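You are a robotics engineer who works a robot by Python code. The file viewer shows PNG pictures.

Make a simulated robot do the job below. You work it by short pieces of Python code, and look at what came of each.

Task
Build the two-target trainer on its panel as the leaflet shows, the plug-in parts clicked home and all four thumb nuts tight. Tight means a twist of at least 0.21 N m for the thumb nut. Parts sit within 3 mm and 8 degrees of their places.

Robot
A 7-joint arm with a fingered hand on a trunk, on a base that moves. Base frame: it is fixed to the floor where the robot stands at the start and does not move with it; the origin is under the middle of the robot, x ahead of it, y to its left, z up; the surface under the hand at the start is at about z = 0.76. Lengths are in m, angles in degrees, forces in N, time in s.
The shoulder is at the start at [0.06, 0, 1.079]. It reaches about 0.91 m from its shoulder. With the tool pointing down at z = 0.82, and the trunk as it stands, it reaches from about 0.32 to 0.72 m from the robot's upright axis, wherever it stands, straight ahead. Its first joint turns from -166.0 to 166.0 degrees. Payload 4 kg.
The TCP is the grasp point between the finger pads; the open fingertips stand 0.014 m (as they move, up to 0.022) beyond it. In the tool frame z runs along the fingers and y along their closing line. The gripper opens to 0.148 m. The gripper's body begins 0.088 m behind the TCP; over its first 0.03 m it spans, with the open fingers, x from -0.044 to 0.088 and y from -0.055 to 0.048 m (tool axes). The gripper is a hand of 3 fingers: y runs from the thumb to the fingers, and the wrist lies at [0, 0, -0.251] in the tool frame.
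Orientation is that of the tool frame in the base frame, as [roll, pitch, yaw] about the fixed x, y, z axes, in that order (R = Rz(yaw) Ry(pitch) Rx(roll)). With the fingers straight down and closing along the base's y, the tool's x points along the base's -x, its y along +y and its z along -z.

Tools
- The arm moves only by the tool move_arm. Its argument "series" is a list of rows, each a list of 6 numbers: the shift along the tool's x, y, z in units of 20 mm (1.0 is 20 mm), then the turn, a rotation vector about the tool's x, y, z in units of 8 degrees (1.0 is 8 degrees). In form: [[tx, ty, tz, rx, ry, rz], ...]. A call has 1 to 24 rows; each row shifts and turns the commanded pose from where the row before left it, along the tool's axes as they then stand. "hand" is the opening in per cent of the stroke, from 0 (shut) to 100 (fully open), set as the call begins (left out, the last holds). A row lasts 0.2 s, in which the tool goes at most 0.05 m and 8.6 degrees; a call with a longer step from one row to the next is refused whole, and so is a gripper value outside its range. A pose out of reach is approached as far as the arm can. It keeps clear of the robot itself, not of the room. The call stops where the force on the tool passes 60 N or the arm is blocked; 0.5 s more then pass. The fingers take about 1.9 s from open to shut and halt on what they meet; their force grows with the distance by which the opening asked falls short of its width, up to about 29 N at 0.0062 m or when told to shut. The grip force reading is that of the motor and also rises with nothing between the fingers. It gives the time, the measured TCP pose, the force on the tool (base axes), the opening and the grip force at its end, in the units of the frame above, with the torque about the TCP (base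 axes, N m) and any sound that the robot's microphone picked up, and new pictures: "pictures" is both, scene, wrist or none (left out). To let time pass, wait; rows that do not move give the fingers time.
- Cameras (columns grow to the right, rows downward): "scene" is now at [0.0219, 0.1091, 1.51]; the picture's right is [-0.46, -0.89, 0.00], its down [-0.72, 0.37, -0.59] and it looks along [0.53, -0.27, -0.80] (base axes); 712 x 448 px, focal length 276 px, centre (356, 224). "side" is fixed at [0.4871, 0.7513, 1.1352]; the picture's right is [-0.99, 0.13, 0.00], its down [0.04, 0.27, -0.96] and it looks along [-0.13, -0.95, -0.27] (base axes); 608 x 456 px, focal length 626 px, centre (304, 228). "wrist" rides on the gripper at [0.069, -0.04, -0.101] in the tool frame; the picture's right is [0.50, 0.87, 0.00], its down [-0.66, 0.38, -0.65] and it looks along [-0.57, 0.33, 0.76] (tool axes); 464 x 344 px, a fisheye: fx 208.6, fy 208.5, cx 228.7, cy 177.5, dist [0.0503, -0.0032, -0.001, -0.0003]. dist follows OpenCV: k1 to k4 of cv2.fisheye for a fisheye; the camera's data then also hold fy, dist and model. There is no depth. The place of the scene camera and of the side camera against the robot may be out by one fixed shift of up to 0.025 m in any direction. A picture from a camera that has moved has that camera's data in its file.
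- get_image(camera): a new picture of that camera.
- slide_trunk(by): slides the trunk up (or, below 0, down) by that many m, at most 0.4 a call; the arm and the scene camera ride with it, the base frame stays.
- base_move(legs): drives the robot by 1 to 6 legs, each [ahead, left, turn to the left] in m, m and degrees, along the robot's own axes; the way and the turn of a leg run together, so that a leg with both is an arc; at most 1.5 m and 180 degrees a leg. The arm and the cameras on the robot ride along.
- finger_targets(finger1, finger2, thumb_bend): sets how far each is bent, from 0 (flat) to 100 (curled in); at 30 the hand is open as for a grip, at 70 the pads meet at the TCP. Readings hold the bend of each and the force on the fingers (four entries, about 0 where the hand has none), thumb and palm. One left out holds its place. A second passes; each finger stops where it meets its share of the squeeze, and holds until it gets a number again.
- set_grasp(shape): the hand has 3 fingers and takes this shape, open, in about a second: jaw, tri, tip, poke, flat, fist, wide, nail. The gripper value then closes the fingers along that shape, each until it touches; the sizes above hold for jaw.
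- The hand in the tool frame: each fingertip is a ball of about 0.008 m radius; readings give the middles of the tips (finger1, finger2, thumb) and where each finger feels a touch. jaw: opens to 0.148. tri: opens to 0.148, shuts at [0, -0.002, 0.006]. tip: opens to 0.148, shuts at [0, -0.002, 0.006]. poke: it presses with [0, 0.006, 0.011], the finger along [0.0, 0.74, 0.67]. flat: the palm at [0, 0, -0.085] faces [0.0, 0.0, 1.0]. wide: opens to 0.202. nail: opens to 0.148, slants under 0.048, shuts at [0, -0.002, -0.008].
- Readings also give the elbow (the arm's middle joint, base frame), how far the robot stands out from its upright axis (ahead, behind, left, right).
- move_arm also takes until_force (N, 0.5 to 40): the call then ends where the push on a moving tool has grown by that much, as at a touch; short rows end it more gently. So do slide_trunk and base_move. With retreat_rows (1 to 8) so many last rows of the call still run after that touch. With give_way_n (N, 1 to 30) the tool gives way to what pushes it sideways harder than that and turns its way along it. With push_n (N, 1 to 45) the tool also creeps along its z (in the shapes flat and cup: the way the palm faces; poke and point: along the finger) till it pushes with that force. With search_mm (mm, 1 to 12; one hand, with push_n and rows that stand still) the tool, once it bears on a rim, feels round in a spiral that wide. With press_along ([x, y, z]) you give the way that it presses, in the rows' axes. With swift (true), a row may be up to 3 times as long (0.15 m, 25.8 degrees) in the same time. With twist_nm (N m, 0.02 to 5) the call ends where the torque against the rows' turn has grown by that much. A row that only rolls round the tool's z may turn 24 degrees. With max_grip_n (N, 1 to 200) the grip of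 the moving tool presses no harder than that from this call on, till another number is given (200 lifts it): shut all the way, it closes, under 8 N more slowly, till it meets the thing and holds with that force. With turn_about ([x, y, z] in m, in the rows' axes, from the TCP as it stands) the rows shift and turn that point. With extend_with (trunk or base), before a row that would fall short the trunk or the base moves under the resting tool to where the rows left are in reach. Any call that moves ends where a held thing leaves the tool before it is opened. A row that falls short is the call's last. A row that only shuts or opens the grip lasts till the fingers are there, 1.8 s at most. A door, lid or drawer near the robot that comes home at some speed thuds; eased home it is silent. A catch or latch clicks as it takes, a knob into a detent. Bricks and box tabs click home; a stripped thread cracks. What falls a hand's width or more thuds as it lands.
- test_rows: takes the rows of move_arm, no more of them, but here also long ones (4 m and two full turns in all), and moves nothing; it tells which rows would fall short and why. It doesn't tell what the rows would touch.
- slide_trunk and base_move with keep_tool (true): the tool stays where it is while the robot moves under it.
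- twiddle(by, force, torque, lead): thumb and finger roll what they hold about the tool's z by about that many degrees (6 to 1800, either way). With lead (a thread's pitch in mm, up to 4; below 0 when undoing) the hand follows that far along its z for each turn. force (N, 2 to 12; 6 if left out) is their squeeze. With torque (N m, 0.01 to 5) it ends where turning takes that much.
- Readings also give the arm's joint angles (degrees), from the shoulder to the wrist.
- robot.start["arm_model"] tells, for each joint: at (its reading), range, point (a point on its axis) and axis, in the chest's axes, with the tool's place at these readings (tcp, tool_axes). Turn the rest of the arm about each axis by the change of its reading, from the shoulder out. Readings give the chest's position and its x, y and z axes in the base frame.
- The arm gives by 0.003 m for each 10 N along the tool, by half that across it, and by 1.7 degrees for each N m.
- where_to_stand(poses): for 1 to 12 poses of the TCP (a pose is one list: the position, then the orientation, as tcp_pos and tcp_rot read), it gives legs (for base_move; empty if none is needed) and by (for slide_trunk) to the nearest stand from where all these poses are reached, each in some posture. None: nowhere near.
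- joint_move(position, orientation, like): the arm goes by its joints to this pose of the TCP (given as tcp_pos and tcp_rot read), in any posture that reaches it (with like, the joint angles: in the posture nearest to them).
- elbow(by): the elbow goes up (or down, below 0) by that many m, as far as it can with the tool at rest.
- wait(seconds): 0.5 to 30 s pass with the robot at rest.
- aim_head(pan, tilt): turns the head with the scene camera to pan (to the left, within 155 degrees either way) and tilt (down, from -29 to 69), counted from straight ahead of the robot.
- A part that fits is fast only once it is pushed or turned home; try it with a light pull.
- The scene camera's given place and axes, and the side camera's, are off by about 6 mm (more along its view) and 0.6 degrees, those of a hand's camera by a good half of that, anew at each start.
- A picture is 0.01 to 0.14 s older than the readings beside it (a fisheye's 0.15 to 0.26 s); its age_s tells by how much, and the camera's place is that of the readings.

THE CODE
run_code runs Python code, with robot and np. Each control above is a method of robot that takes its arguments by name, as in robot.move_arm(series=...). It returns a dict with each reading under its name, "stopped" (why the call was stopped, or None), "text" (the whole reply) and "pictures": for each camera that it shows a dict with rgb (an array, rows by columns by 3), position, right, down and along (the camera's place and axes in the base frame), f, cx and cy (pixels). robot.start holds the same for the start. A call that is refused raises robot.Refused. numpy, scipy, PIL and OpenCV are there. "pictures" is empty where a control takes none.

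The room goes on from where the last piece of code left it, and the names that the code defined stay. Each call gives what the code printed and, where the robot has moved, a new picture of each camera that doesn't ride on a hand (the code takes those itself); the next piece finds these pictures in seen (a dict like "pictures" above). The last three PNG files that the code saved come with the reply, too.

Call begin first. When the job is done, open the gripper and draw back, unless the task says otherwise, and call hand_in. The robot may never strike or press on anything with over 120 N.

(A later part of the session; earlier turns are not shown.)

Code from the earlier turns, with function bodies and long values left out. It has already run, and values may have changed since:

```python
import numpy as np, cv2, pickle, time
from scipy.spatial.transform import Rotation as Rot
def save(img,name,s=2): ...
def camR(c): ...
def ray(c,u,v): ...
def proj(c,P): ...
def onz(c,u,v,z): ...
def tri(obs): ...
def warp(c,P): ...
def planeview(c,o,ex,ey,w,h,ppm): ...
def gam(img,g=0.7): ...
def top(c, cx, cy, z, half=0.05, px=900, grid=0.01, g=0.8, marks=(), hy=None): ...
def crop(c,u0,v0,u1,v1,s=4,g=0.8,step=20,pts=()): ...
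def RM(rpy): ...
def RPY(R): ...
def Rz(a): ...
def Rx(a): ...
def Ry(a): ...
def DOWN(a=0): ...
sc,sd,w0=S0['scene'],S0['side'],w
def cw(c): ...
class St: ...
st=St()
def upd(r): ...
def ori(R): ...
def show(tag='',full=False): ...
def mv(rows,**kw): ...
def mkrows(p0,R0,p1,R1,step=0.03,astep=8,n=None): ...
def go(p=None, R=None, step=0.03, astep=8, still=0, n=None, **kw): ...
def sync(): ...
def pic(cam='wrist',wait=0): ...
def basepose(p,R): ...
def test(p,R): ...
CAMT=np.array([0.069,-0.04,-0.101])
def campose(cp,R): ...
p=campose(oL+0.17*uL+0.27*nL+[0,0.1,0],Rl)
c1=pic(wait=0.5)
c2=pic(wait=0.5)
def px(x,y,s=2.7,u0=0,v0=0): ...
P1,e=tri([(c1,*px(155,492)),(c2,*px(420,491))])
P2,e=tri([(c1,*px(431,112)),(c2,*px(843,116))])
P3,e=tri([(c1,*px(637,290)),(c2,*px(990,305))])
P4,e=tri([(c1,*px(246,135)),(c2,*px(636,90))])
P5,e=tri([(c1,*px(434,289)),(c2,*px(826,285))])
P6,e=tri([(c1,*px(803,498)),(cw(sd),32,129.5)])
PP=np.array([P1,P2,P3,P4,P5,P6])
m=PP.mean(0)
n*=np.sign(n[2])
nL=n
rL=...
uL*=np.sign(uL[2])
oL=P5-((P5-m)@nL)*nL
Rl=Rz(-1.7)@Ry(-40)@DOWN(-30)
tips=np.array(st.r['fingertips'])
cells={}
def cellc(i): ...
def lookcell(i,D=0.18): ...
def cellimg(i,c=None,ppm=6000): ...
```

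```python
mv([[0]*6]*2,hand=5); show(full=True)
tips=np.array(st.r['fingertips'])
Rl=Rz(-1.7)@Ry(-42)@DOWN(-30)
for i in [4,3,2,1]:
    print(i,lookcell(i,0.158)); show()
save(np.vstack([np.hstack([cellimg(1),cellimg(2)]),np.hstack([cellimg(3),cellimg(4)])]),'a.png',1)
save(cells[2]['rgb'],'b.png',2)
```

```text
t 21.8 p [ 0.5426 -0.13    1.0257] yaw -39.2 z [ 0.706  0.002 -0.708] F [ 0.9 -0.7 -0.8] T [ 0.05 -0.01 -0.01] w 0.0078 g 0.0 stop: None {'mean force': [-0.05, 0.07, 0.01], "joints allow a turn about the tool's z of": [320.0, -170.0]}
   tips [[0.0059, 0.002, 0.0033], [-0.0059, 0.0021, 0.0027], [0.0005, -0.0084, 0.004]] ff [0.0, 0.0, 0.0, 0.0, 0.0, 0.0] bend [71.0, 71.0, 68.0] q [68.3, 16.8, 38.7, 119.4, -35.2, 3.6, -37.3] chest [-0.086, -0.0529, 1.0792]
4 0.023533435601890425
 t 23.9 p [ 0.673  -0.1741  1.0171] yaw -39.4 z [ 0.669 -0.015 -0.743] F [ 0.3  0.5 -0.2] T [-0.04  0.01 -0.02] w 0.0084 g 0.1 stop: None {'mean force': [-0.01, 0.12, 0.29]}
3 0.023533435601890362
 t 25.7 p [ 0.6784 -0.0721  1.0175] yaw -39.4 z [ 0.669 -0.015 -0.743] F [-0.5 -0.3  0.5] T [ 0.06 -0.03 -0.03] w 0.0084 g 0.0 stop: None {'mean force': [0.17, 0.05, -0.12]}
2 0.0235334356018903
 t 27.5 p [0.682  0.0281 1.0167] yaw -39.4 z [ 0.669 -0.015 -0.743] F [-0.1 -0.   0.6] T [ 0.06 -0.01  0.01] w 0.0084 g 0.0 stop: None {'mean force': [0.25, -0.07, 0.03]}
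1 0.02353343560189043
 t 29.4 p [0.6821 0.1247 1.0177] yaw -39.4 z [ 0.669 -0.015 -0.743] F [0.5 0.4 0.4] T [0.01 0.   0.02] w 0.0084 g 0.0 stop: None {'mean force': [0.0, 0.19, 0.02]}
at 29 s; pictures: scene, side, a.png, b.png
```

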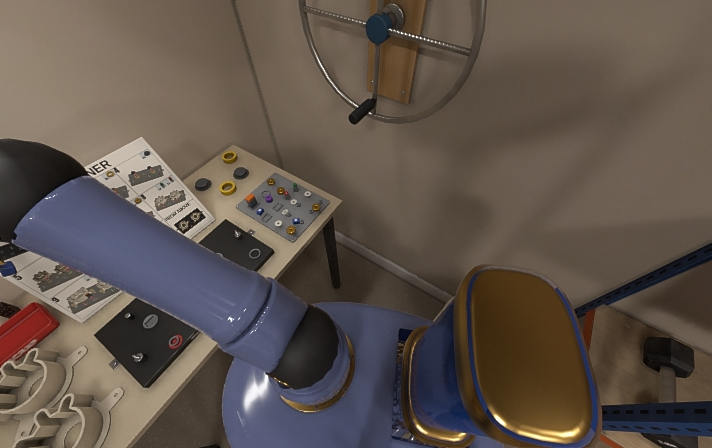

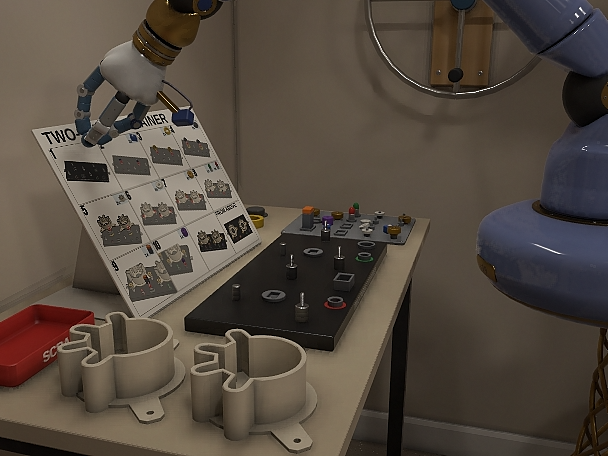

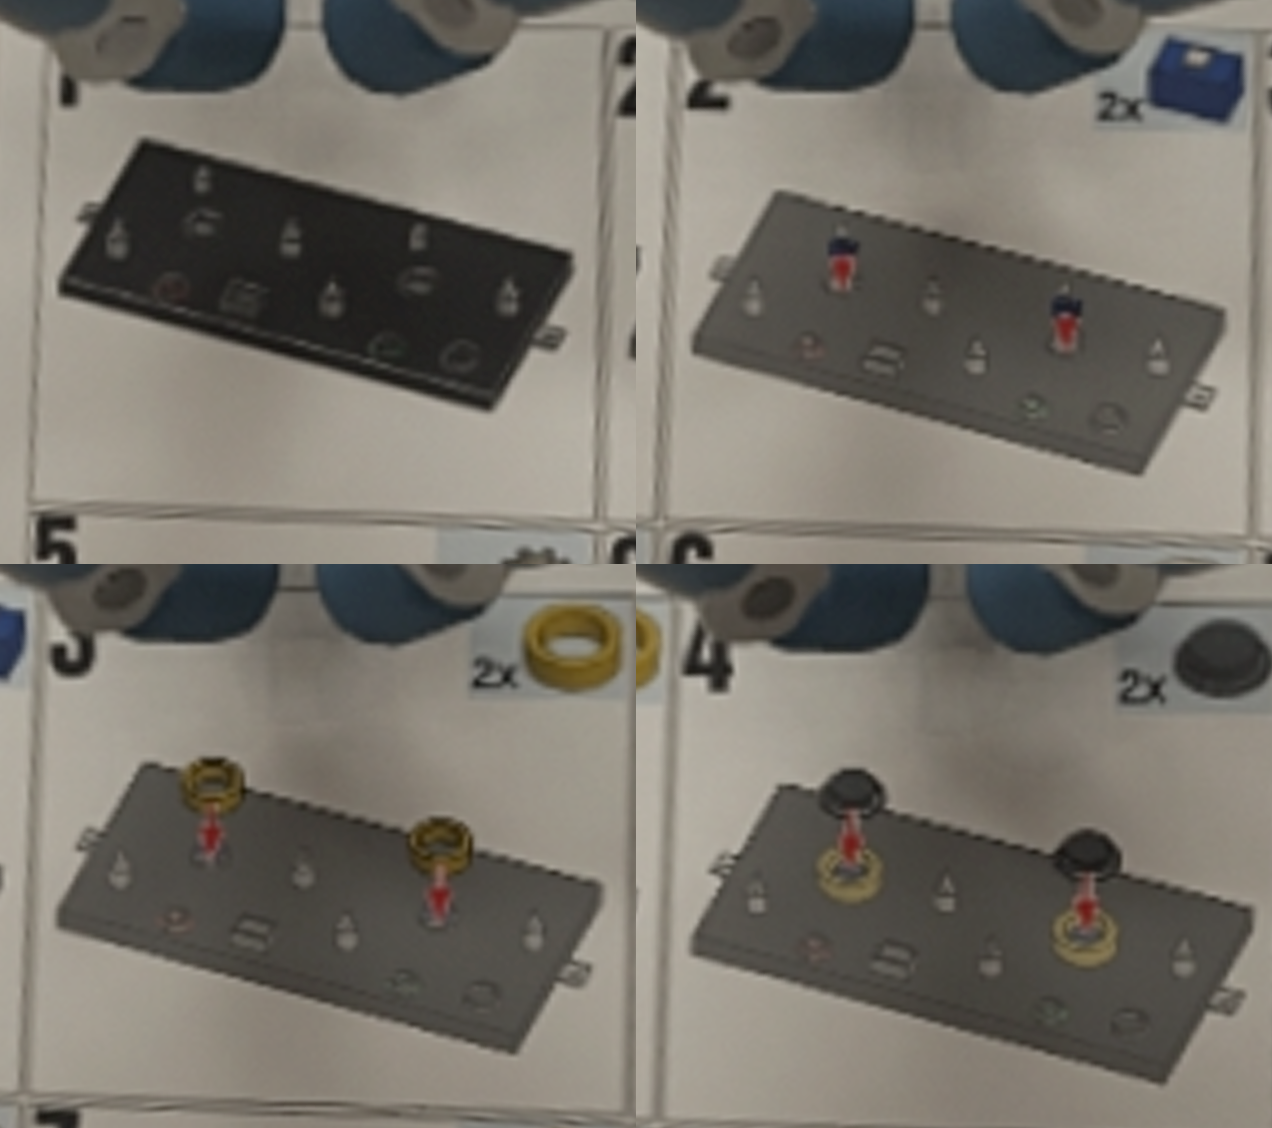

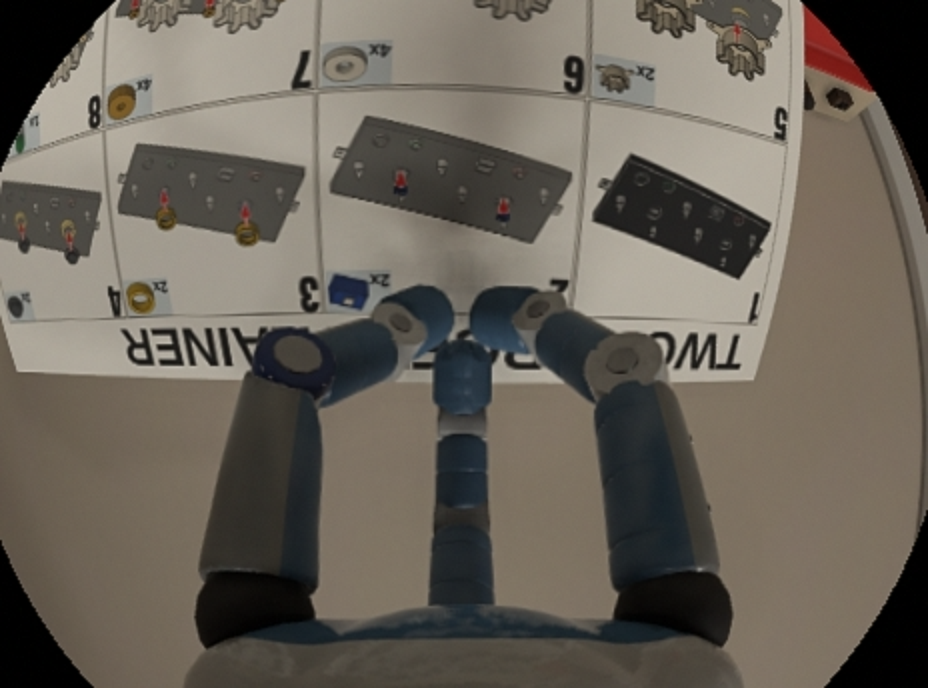

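```python
for i in [5,6,7,8,12,11,10,9]:
    lookcell(i,0.158); print(i,np.round((st.p-st.cp)*1000,1),st.r['stopped'],st.r['joint angles'])
save(np.vstack([np.hstack([cellimg(5),cellimg(6)]),np.hstack([cellimg(7),cellimg(8)])]),'a.png',1)
save(np.vstack([np.hstack([cellimg(9),cellimg(10)]),np.hstack([cellimg(11),cellimg(12)])]),'b.png',1)
```

```text
5 [-0.6  1.5  1.2] None [3.0, 40.3, 2.0, 91.1, -62.3, 18.5, 18.1]
6 [-0.1 -1.3  0.2] None [11.1, 36.0, -2.1, 99.4, -65.1, 7.7, 14.9]
7 [ 1.4  0.6 -2.5] None [28.4, 35.0, 5.2, 101.8, -66.0, 2.8, 4.6]
8 [ 2.1  0.7 -1. ] None [57.5, 39.4, 28.4, 99.5, -64.5, 7.1, -14.6]
12 [ 1.  -0.2  0.7] None [28.7, 41.3, -11.4, 109.8, -48.2, -18.9, -17.4]
11 [ 2.9  1.6 -2.4] None [9.4, 41.6, -18.5, 111.8, -30.0, -16.5, -21.6]
10 [ 3.2  1.2 -2.8] None [-8.4, 44.4, -24.9, 108.7, -16.9, -11.2, -20.9]
9 [0.5 0.8 0.5] None [-23.4, 49.0, -30.6, 101.2, -8.1, -2.7, -17.1]
at 44 s; pictures: scene, side, a.png, b.png
```

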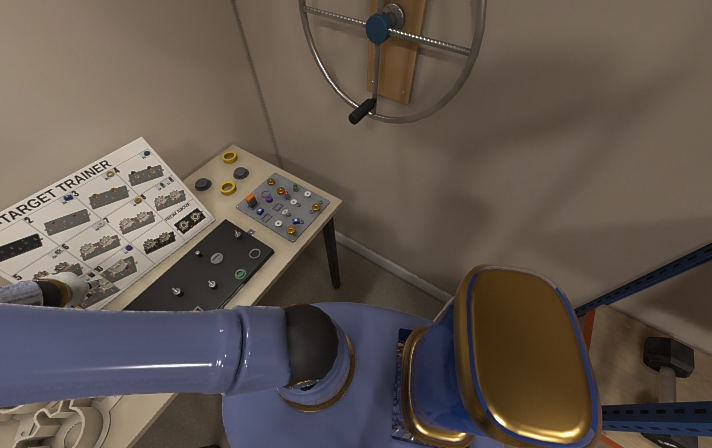

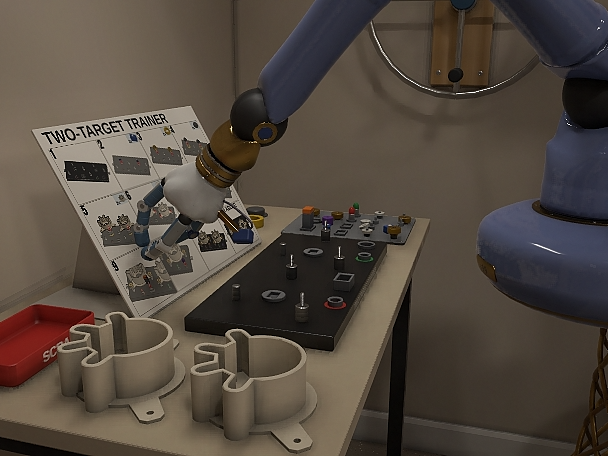

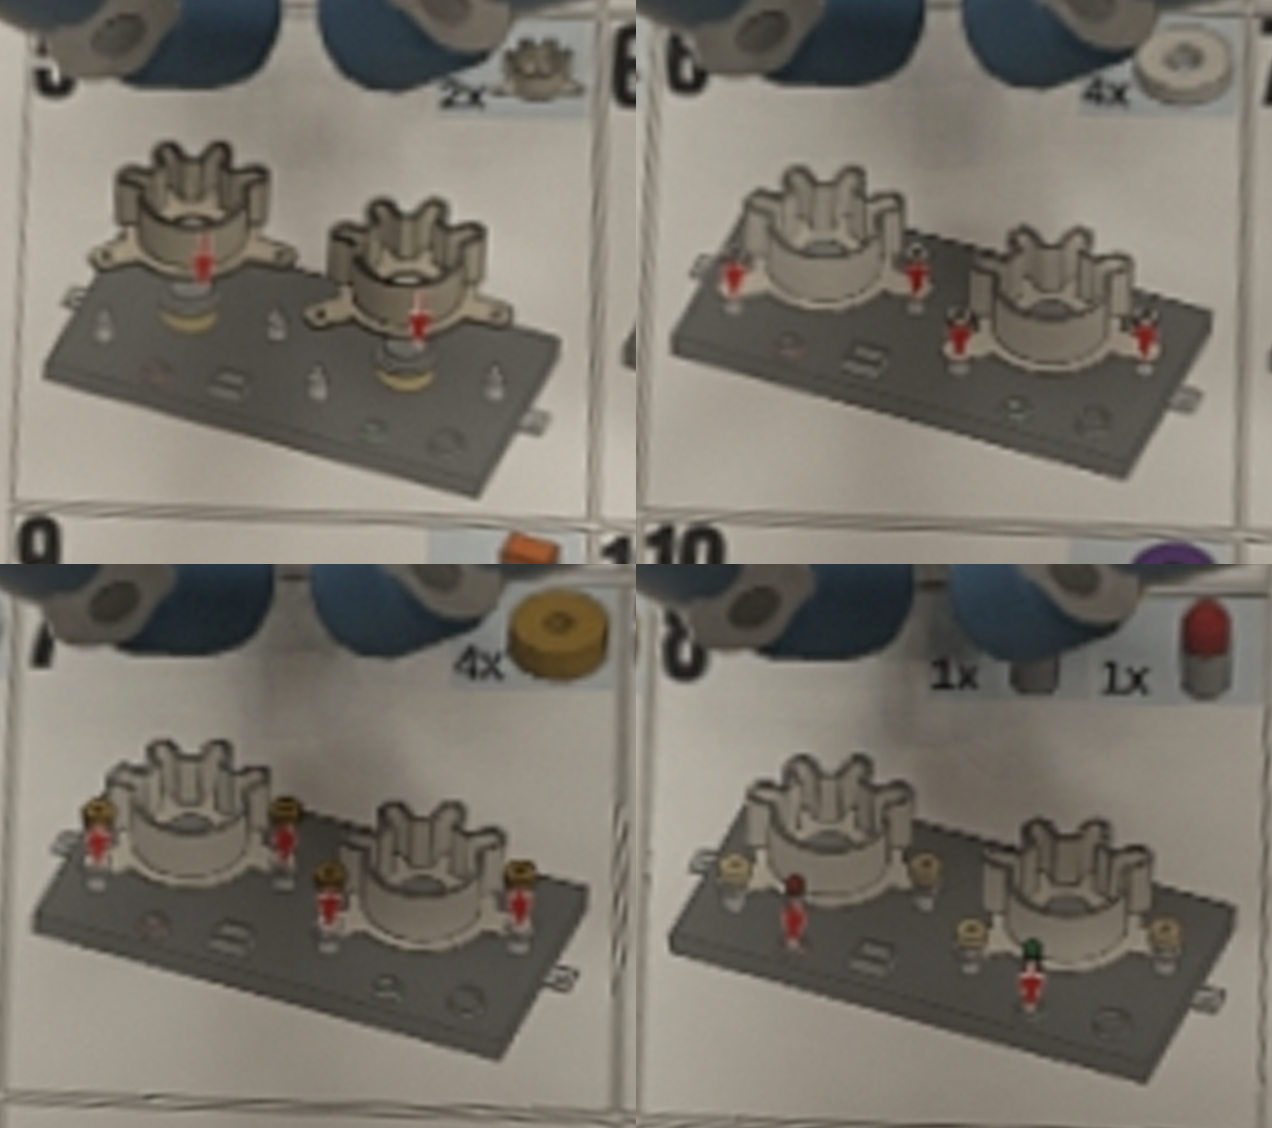

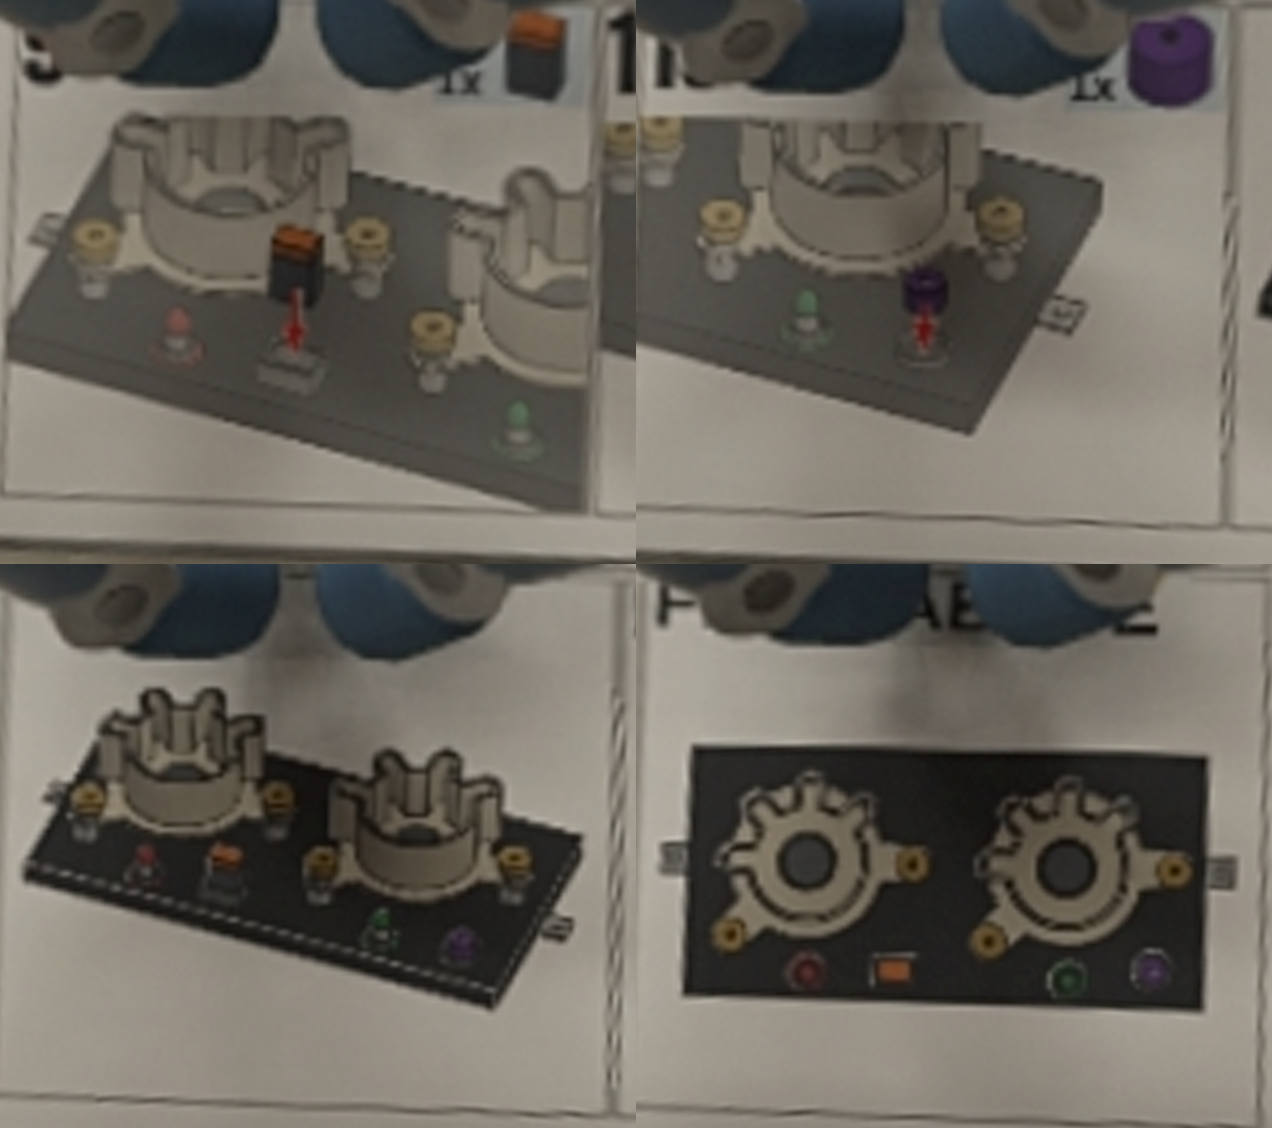

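```python
go(st.cp+nL*0.06+[0,0,0.06])
go([0.42,0.0,0.98],DOWN(-30)); show(full=True)
shp={}
ims=[]
for s in ['tri','tip','nail']:
    upd(robot.set_grasp(shape=s))
    for h in [60,40,30,20,10,0]:
        r=mv([[0]*6],hand=h); shp[s,h]=(r['width'],r['fingertips'])
        print(s,h,r['width'],r['fingertips'],r['bend'],r['gripper_force'])
        if h==20:
            c=pic(wait=0.5); sdp=pic('side')
            ims.append(np.hstack([c['rgb'],cv2.resize(sdp['rgb'][20:192,210:382],(344,344),interpolation=cv2.INTER_CUBIC)]))
save(np.vstack(ims),'a.png',1.3); show(full=True)
```

```text
t 46.8 p [ 0.4215 -0.0004  0.9831] yaw -29.9 z [ 0.007  0.008 -1.   ] F [-0.5  0.7 -0.5] T [ 0.   -0.01 -0.01] w 0.0084 g 0.0 stop: None {"joints allow a turn about the tool's z of": [280.0, -130.0]}
   tips [[0.0095, 0.006, 0.0045], [-0.0101, 0.0058, 0.0045], [-0.0004, -0.0121, 0.0065]] ff [0.0, 0.1, 0.1, 0.0, 0.0, 0.0] bend [68.0, 68.0, 68.0] q [6.4, 18.4, -11.0, 106.5, 4.7, 55.1, -56.2] chest [-0.086, -0.0527, 1.0791]
tri 60 0.0888 [[0.0448, 0.0259, 0.0063], [-0.0451, 0.0262, 0.0062], [0.0002, -0.0526, 0.0059]] [46.0, 46.0, 46.0] 0.1
tri 40 0.0578 [[0.0317, 0.019, 0.0062], [-0.0317, 0.0185, 0.0057], [0.0003, -0.037, 0.0063]] [54.0, 54.0, 54.0] 0.0
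tri 30 0.0426 [[0.0222, 0.013, 0.0042], [-0.0209, 0.0128, 0.0053], [-0.0002, -0.027, 0.0048]] [61.0, 62.0, 59.0] 0.0
tri 20 0.0296 [[0.0198, 0.0125, 0.0063], [-0.02, 0.0121, 0.0056], [0.0002, -0.023, 0.006]] [62.0, 62.0, 62.0] 0.0
tri 10 0.0146 [[0.0117, 0.007, 0.0055], [-0.0109, 0.0065, 0.0067], [-0.0003, -0.0155, 0.0054]] [67.0, 67.0, 66.0] 0.2
tri 0 0.0 [[0.0052, 0.0032, 0.006], [-0.0062, 0.0039, 0.0055], [-0.0004, -0.0056, 0.0059]] [70.0, 70.0, 70.0] 29.0
tip 60 0.0894 [[0.0454, 0.0256, 0.0063], [-0.0453, 0.0254, 0.0059], [-0.0001, -0.0528, 0.0062]] [46.0, 46.0, 46.0] 0.1
tip 40 0.0566 [[0.0295, 0.0168, 0.0046], [-0.0295, 0.0173, 0.0052], [0.0009, -0.0361, 0.0046]] [56.0, 56.0, 54.0] 0.1
tip 30 0.0433 [[0.0255, 0.0139, 0.0048], [-0.0253, 0.0136, 0.0048], [-0.0001, -0.0289, 0.0057]] [59.0, 59.0, 58.0] 0.0
tip 20 0.0295 [[0.0189, 0.0111, 0.0056], [-0.0181, 0.0121, 0.0056], [-0.0002, -0.0222, 0.0044]] [63.0, 63.0, 62.0] 0.2
tip 10 0.0125 [[0.0122, 0.007, 0.0063], [-0.0117, 0.0064, 0.0063], [0.0005, -0.014, 0.0067]] [67.0, 67.0, 66.0] 0.0
tip 0 0.0001 [[0.0047, 0.003, 0.0067], [-0.0054, 0.0028, 0.0057], [0.0, -0.0061, 0.006]] [70.0, 70.0, 70.0] 29.2
nail 60 0.089 [[0.0451, 0.0254, 0.006], [-0.0451, 0.0261, 0.0054], [0.0001, -0.053, 0.0059]] [46.0, 46.0, 46.0] 0.1
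nail 40 0.0391 [[0.0188, 0.0108, -0.0042], [-0.0186, 0.0106, -0.005], [0.0001, -0.0254, -0.0037]] [67.0, 67.0, 52.0] 0.1
nail 30 0.0469 [[0.0259, 0.0152, -0.008], [-0.0262, 0.0149, -0.0083], [-0.0005, -0.0298, -0.0088]] [62.0, 62.0, 50.0] 0.1
nail 20 0.028 [[0.0165, 0.0103, -0.0093], [-0.0175, 0.0092, -0.0086], [0.0004, -0.0221, -0.0088]] [69.0, 70.0, 55.0] 0.0
nail 10 0.0129 [[0.0102, 0.0053, -0.0105], [-0.0093, 0.006, -0.0101], [-0.0005, -0.0143, -0.0096]] [74.0, 74.0, 60.0] 0.0
nail 0 0.0 [[0.0053, 0.0028, -0.0076], [-0.0065, 0.0032, -0.0084], [-0.0002, -0.0063, -0.0078]] [75.0, 75.0, 65.0] 28.4
 t 73.7 p [0.4202 0.0012 0.9827] yaw -29.9 z [ 0.001  0.005 -1.   ] F [-0.   0.3 -0.6] T [ 0.02 -0.01  0.03] w 0.0 g 28.4 stop: None {'mean force': [-0.12, 0.21, -0.23], "joints allow a turn about the tool's z of": [280.0, -130.0]}
   tips [[0.0053, 0.0028, -0.0076], [-0.0065, 0.0032, -0.0084], [-0.0002, -0.0063, -0.0078]] ff [0.0, 0.0, 0.0, 0.1, 0.1, 0.0] bend [75.0, 75.0, 65.0] q [6.3, 18.8, -11.1, 106.2, 4.5, 55.4, -56.0] chest [-0.086, -0.0529, 1.0791]
at 74 s; pictures: scene, side, a.png
```

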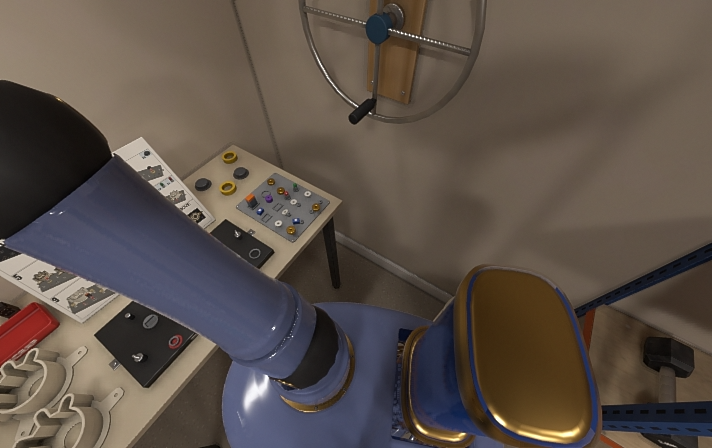

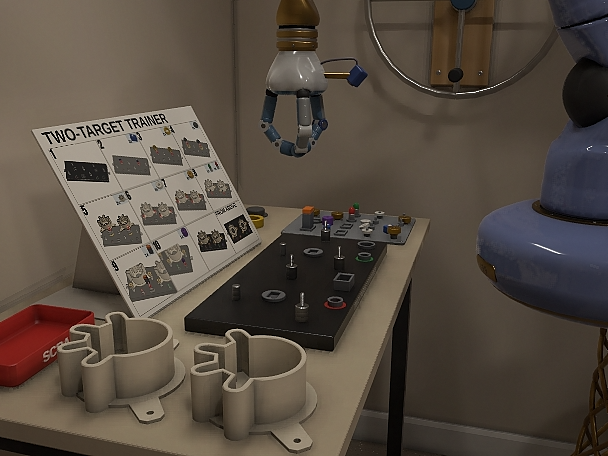

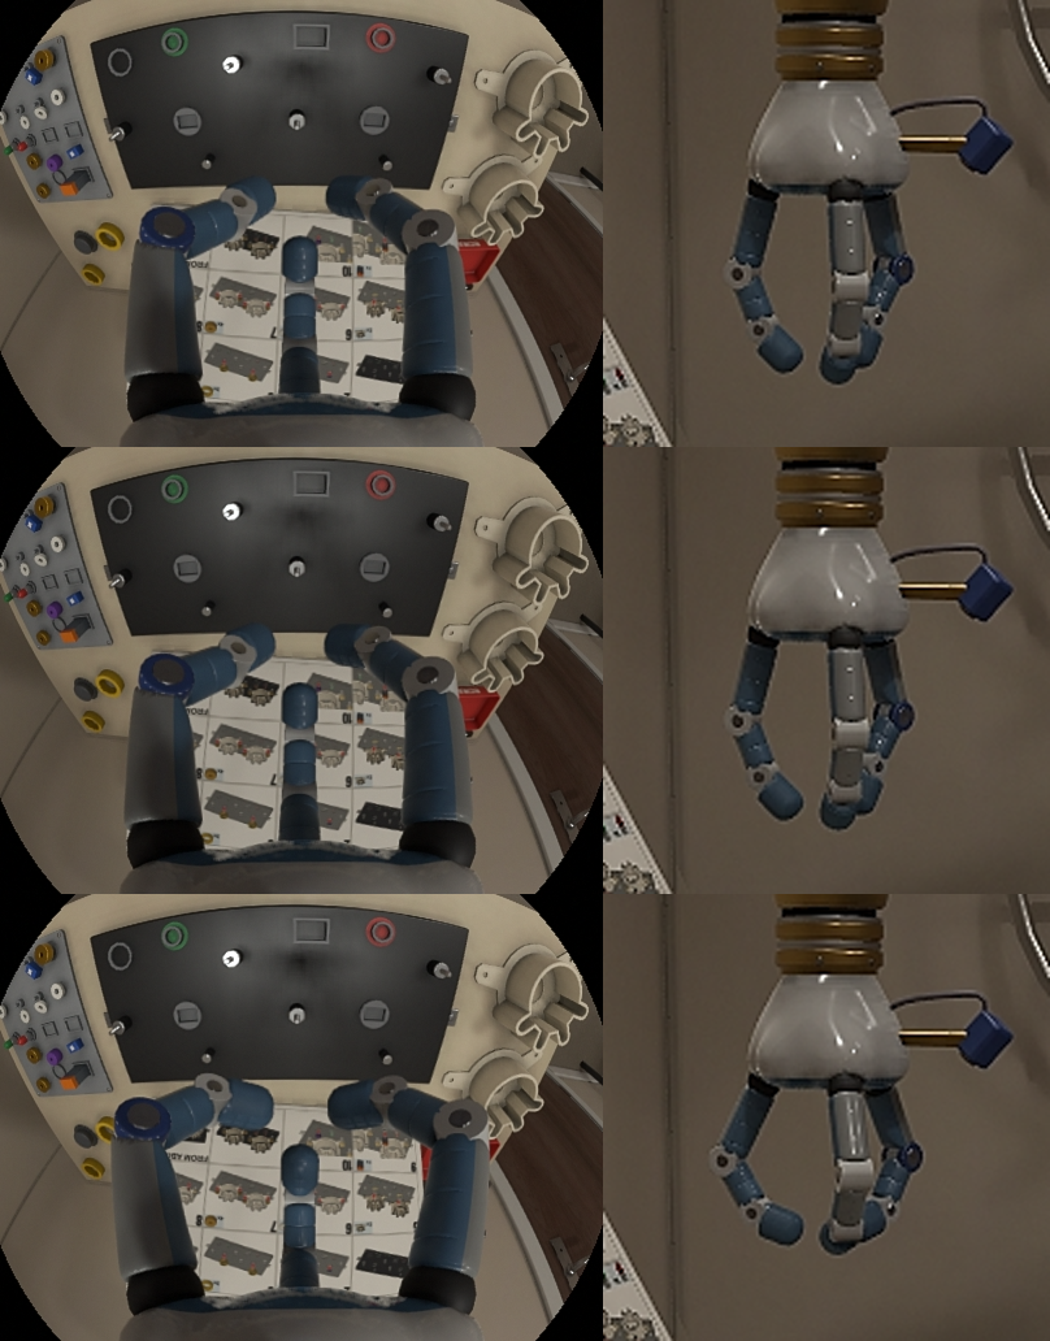

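```python
upd(robot.set_grasp(shape='tri')); mv([[0]*6],hand=100)
sv=[]
def view(p,R,w=0.8,lst=None,**kw):
    r=go(p,R,**kw)
    if r['stopped']: show('STOP'); raise RuntimeError('stopped')
    c=pic(wait=w); (sv if lst is None else lst).append(c)
    print(c['id'],'err',np.round((st.p-st.cp)*1000,1),np.round(np.degrees(Rot.from_matrix(st.R@st.cR.T).as_rotvec()),2),st.r['joint angles'],st.r['chest position'])
    return c
view([0.44,0.0,0.93],DOWN(-30))
view([0.44,0.10,0.88],DOWN(-30))
view([0.44,-0.02,0.88],DOWN(-30))
view([0.44,-0.15,0.88],DOWN(-30))
save(top(sv[0],0.43,-0.03,0.78,half=0.14,hy=0.26,px=1400,grid=0.02),'a.png',1)
save(top(sv[1],0.42,0.09,0.78,half=0.11,px=1100,grid=0.02),'b.png',1)
save(top(sv[3],0.42,-0.15,0.78,half=0.11,px=1100,grid=0.02),'c.png',1)
```

```text
20 err [ 0.5 -1.7  2.3] [ 0.22 -0.01  0.1 ] [8.1, 26.0, -10.2, 105.3, 6.1, 49.2, -57.9] [-0.086, -0.0529, 1.0791]
21 err [-1.5  0.5  0.7] [ 0.22 -0.01  0.1 ] [-2.2, 34.1, -7.6, 101.8, 6.3, 44.4, -45.3] [-0.086, -0.0528, 1.0791]
22 err [-1.1  0.2  0.4] [ 0.09 -0.05  0.1 ] [12.1, 30.8, -8.0, 108.1, 6.4, 41.4, -60.5] [-0.086, -0.0529, 1.0791]
23 err [ 2.1 -2.6 -0.4] [ 0.09 -0.05  0.1 ] [28.8, 32.4, -8.3, 105.4, 6.8, 42.6, -77.5] [-0.086, -0.0529, 1.0791]
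at 84 s; pictures: scene, side, a.png, b.png, c.png
```

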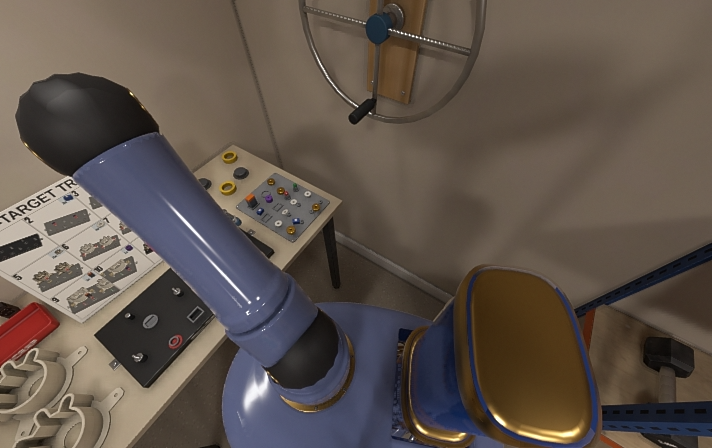

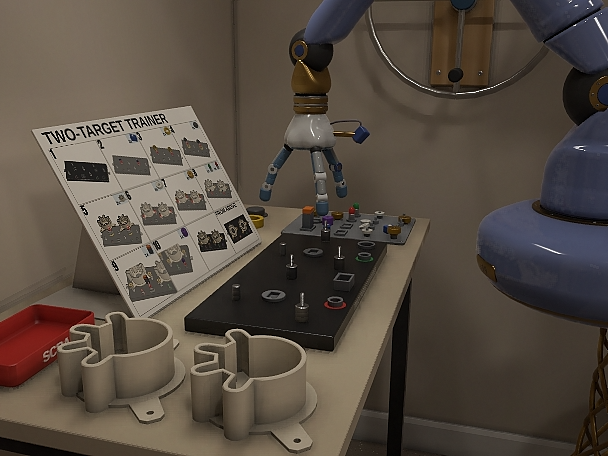

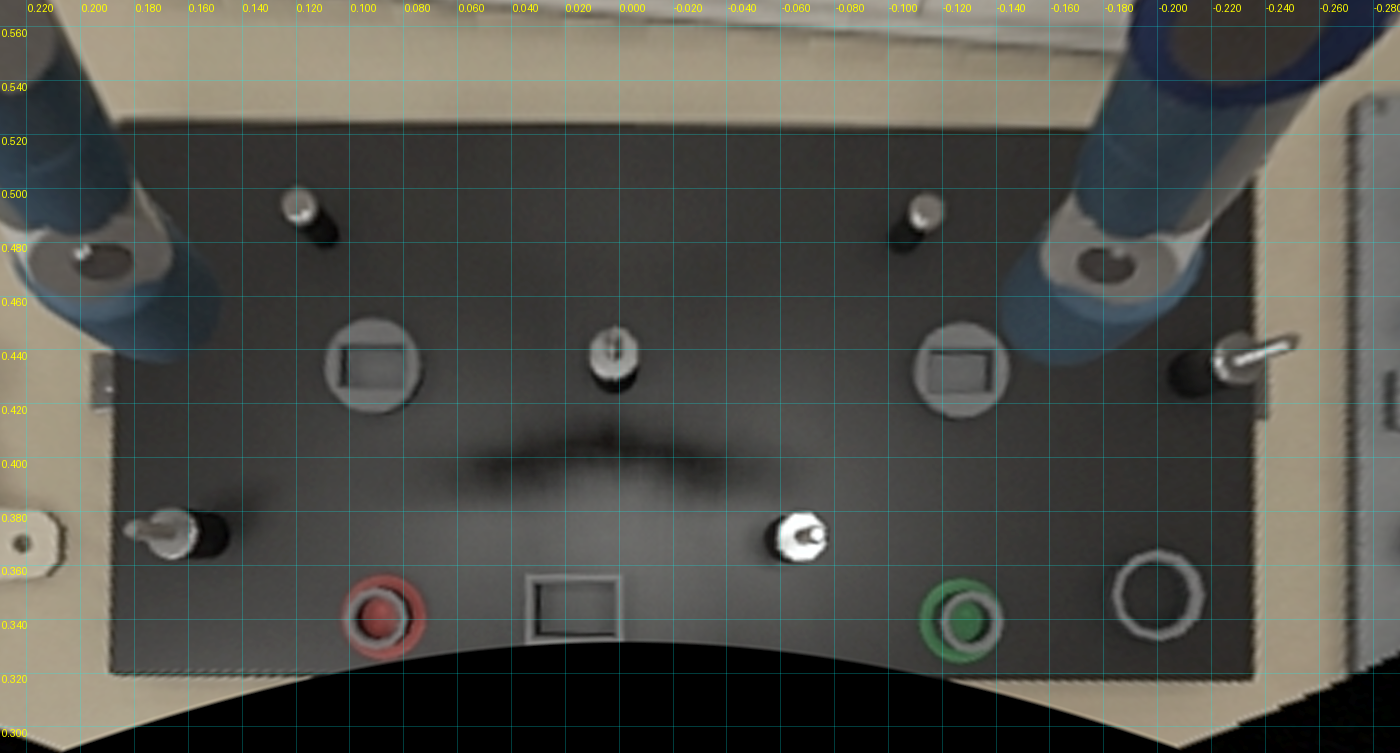

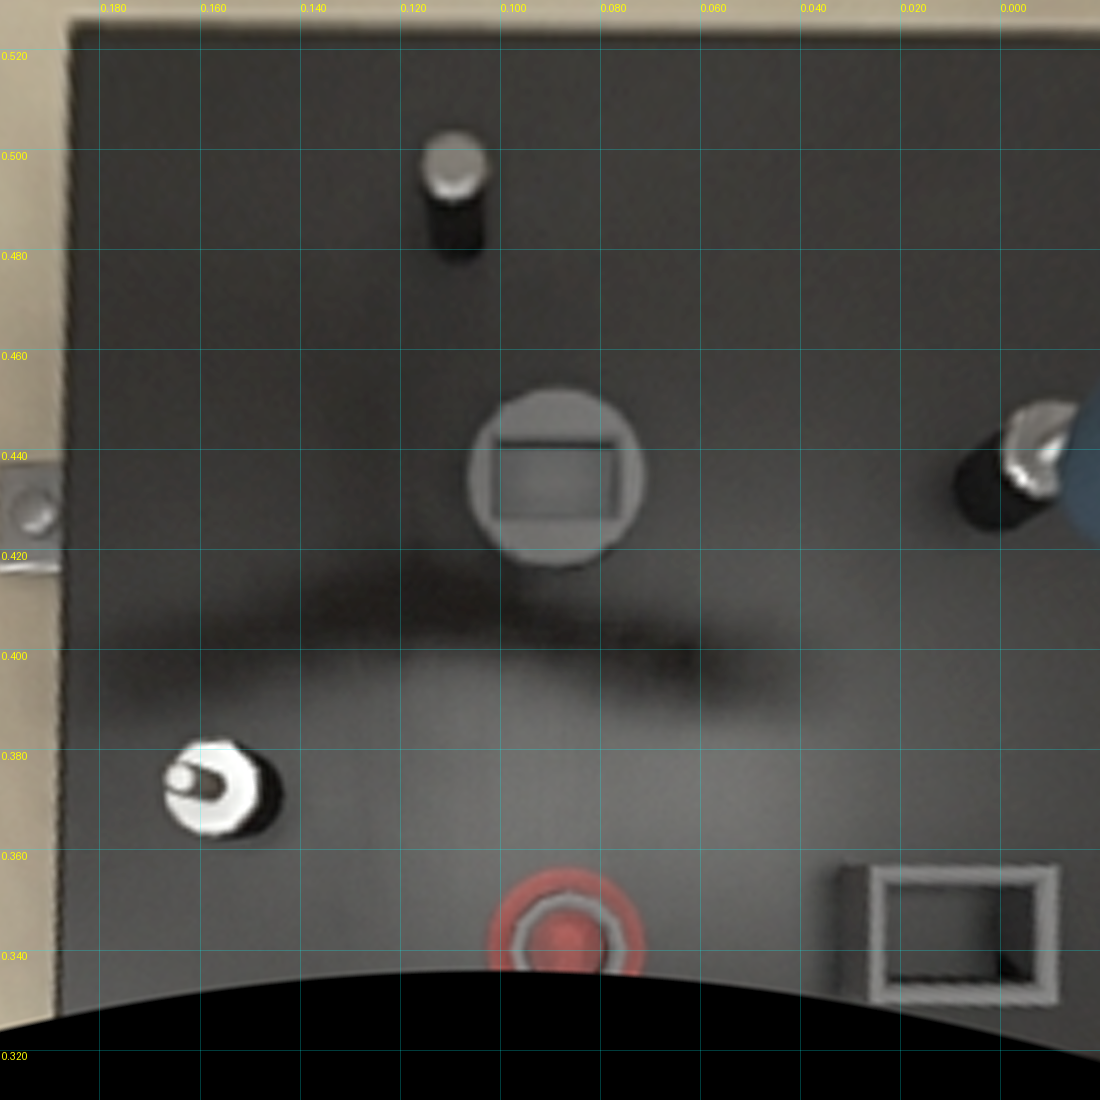

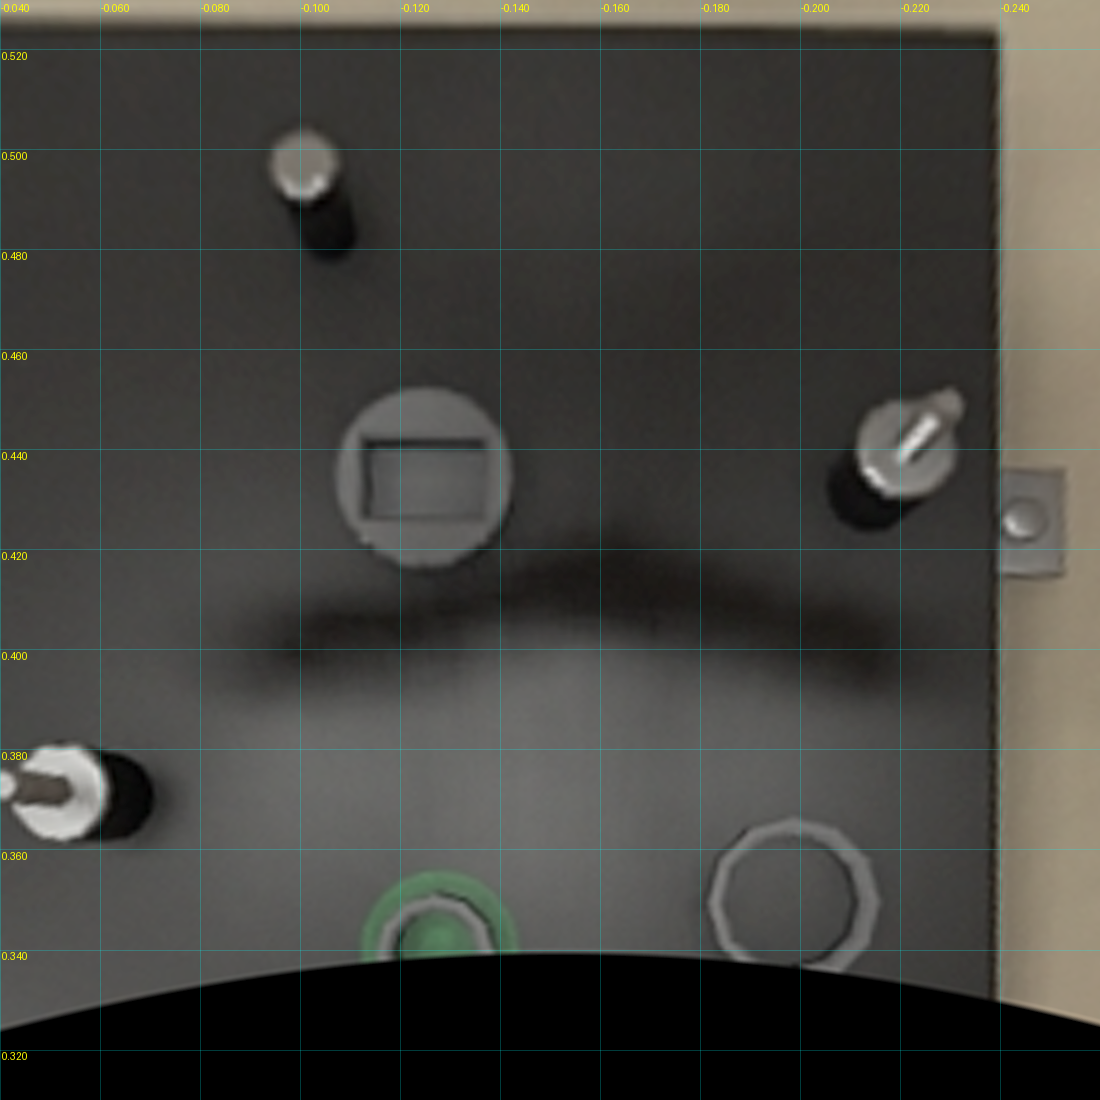

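```python
view([0.39,-0.15,0.86],DOWN(-30))
view([0.39,-0.10,0.88],DOWN(60))
view([0.39,0.11,0.87],DOWN(60))
view([0.37,0.06,0.86],DOWN(-30))
view([0.39,0.04,0.87],DOWN(-120))
view([0.39,-0.18,0.87],DOWN(-120))
view([0.38,-0.13,0.87],DOWN(-210))
view([0.38,0.06,0.87],DOWN(-210))
view([0.38,-0.02,0.93],DOWN(-165))
view([0.42,-0.02,0.93],DOWN(-75))
tv=[]
view([0.44,-0.40,0.90],DOWN(-30),lst=tv)
view([0.35,-0.40,0.86],DOWN(-30),lst=tv)
view([0.47,-0.40,0.86],DOWN(-30),lst=tv)
view([0.42,-0.42,0.87],DOWN(-120),lst=tv)
view([0.40,-0.40,0.87],DOWN(-210),lst=tv)
save(top(tv[0],0.43,-0.40,0.772,half=0.14,hy=0.12,px=1000,grid=0.02),'a.png',1)
save(top(tv[3],0.42,-0.40,0.772,half=0.14,hy=0.12,px=1000,grid=0.02),'b.png',1)
save(top(tv[4],0.42,-0.40,0.772,half=0.14,hy=0.12,px=1000,grid=0.02),'c.png',1)
```

```text
24 err [ 1.8 -2.6 -1.3] [ 0.  -0.   0.1] [28.9, 29.3, -9.5, 117.0, 8.5, 34.3, -80.9] [-0.086, -0.0529, 1.0791]
25 err [ 1.4 -0.8 -0.5] [-0.12  0.19 -0.2 ] [41.2, 25.6, 14.0, 118.4, -10.0, 37.1, -147.0] [-0.086, -0.0529, 1.0791]
26 err [ 2.1 -0.4  2.6] [-0.12  0.19 -0.2 ] [12.2, 30.7, 14.3, 111.4, -11.4, 39.4, -117.4] [-0.086, -0.0528, 1.079]
27 err [1.  0.3 1.4] [ 0.14  0.04 -0.  ] [0.3, 27.0, -6.8, 119.9, 6.0, 33.3, -48.0] [-0.086, -0.0528, 1.079]
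28 err [ 1.7 -0.5  1.3] [ 0.27  0.07 -0.2 ] [-15.4, 30.7, -30.1, 116.5, 24.5, 39.0, 22.8] [-0.086, -0.0528, 1.0794]
29 err [ 2.1 -1.4  0.6] [ 0.27  0.07 -0.2 ] [14.6, 31.9, -31.9, 114.9, 25.8, 40.4, -9.2] [-0.0865, -0.0529, 1.0773]
30 err [2.5 1.5 0.2] [ 0.17 -0.1   0.  ] [-9.4, 37.4, -53.1, 120.2, 44.3, 44.4, 71.3] [-0.0865, -0.0529, 1.0778]
31 err [ 0.3 -2.  -0.6] [ 0.17 -0.1   0.  ] [-35.7, 38.4, -52.4, 118.1, 44.1, 45.1, 99.4] [-0.0865, -0.0528, 1.0778]
32 err [ 1.6 -2.   1.7] [0.29 0.08 0.1 ] [-23.8, 24.8, -49.9, 118.6, 26.1, 47.9, 56.8] [-0.0865, -0.0528, 1.0778]
33 err [ 1.9 -0.4 -0.5] [0.29 0.08 0.1 ] [-4.0, 25.4, -27.3, 109.9, 15.5, 48.3, -23.2] [-0.0864, -0.0522, 1.0799]
34 err [ 0.9  0.8 -2. ] [ 0.3  -0.29 -0.1 ] [50.2, 46.8, -18.0, 76.4, 15.5, 59.2, -107.2] [-0.086, -0.0521, 1.0789]
35 err [ 2.8  0.7 -1.3] [ 0.16 -0.32 -0.1 ] [54.9, 40.5, -16.9, 96.5, 15.8, 45.4, -115.6] [-0.086, -0.0521, 1.0789]
36 err [ 1.7 -0.3  0.5] [ 0.36  0.02 -0.1 ] [49.5, 54.5, -17.6, 68.6, 16.8, 59.5, -105.2] [-0.086, -0.0519, 1.0795]
37 err [-0.2  0.1 -1.8] [-0.  -0.   0.1] [42.0, 53.3, -36.9, 78.1, 33.9, 59.7, -31.5] [-0.086, -0.0519, 1.0794]
38 err [ 1.8  0.7 -0.4] [ 0.22 -0.01  0.1 ] [30.8, 56.5, -53.6, 86.2, 49.0, 63.0, 48.0] [-0.086, -0.0519, 1.0794]
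at 129 s; pictures: scene, side, a.png, b.png, c.png
```

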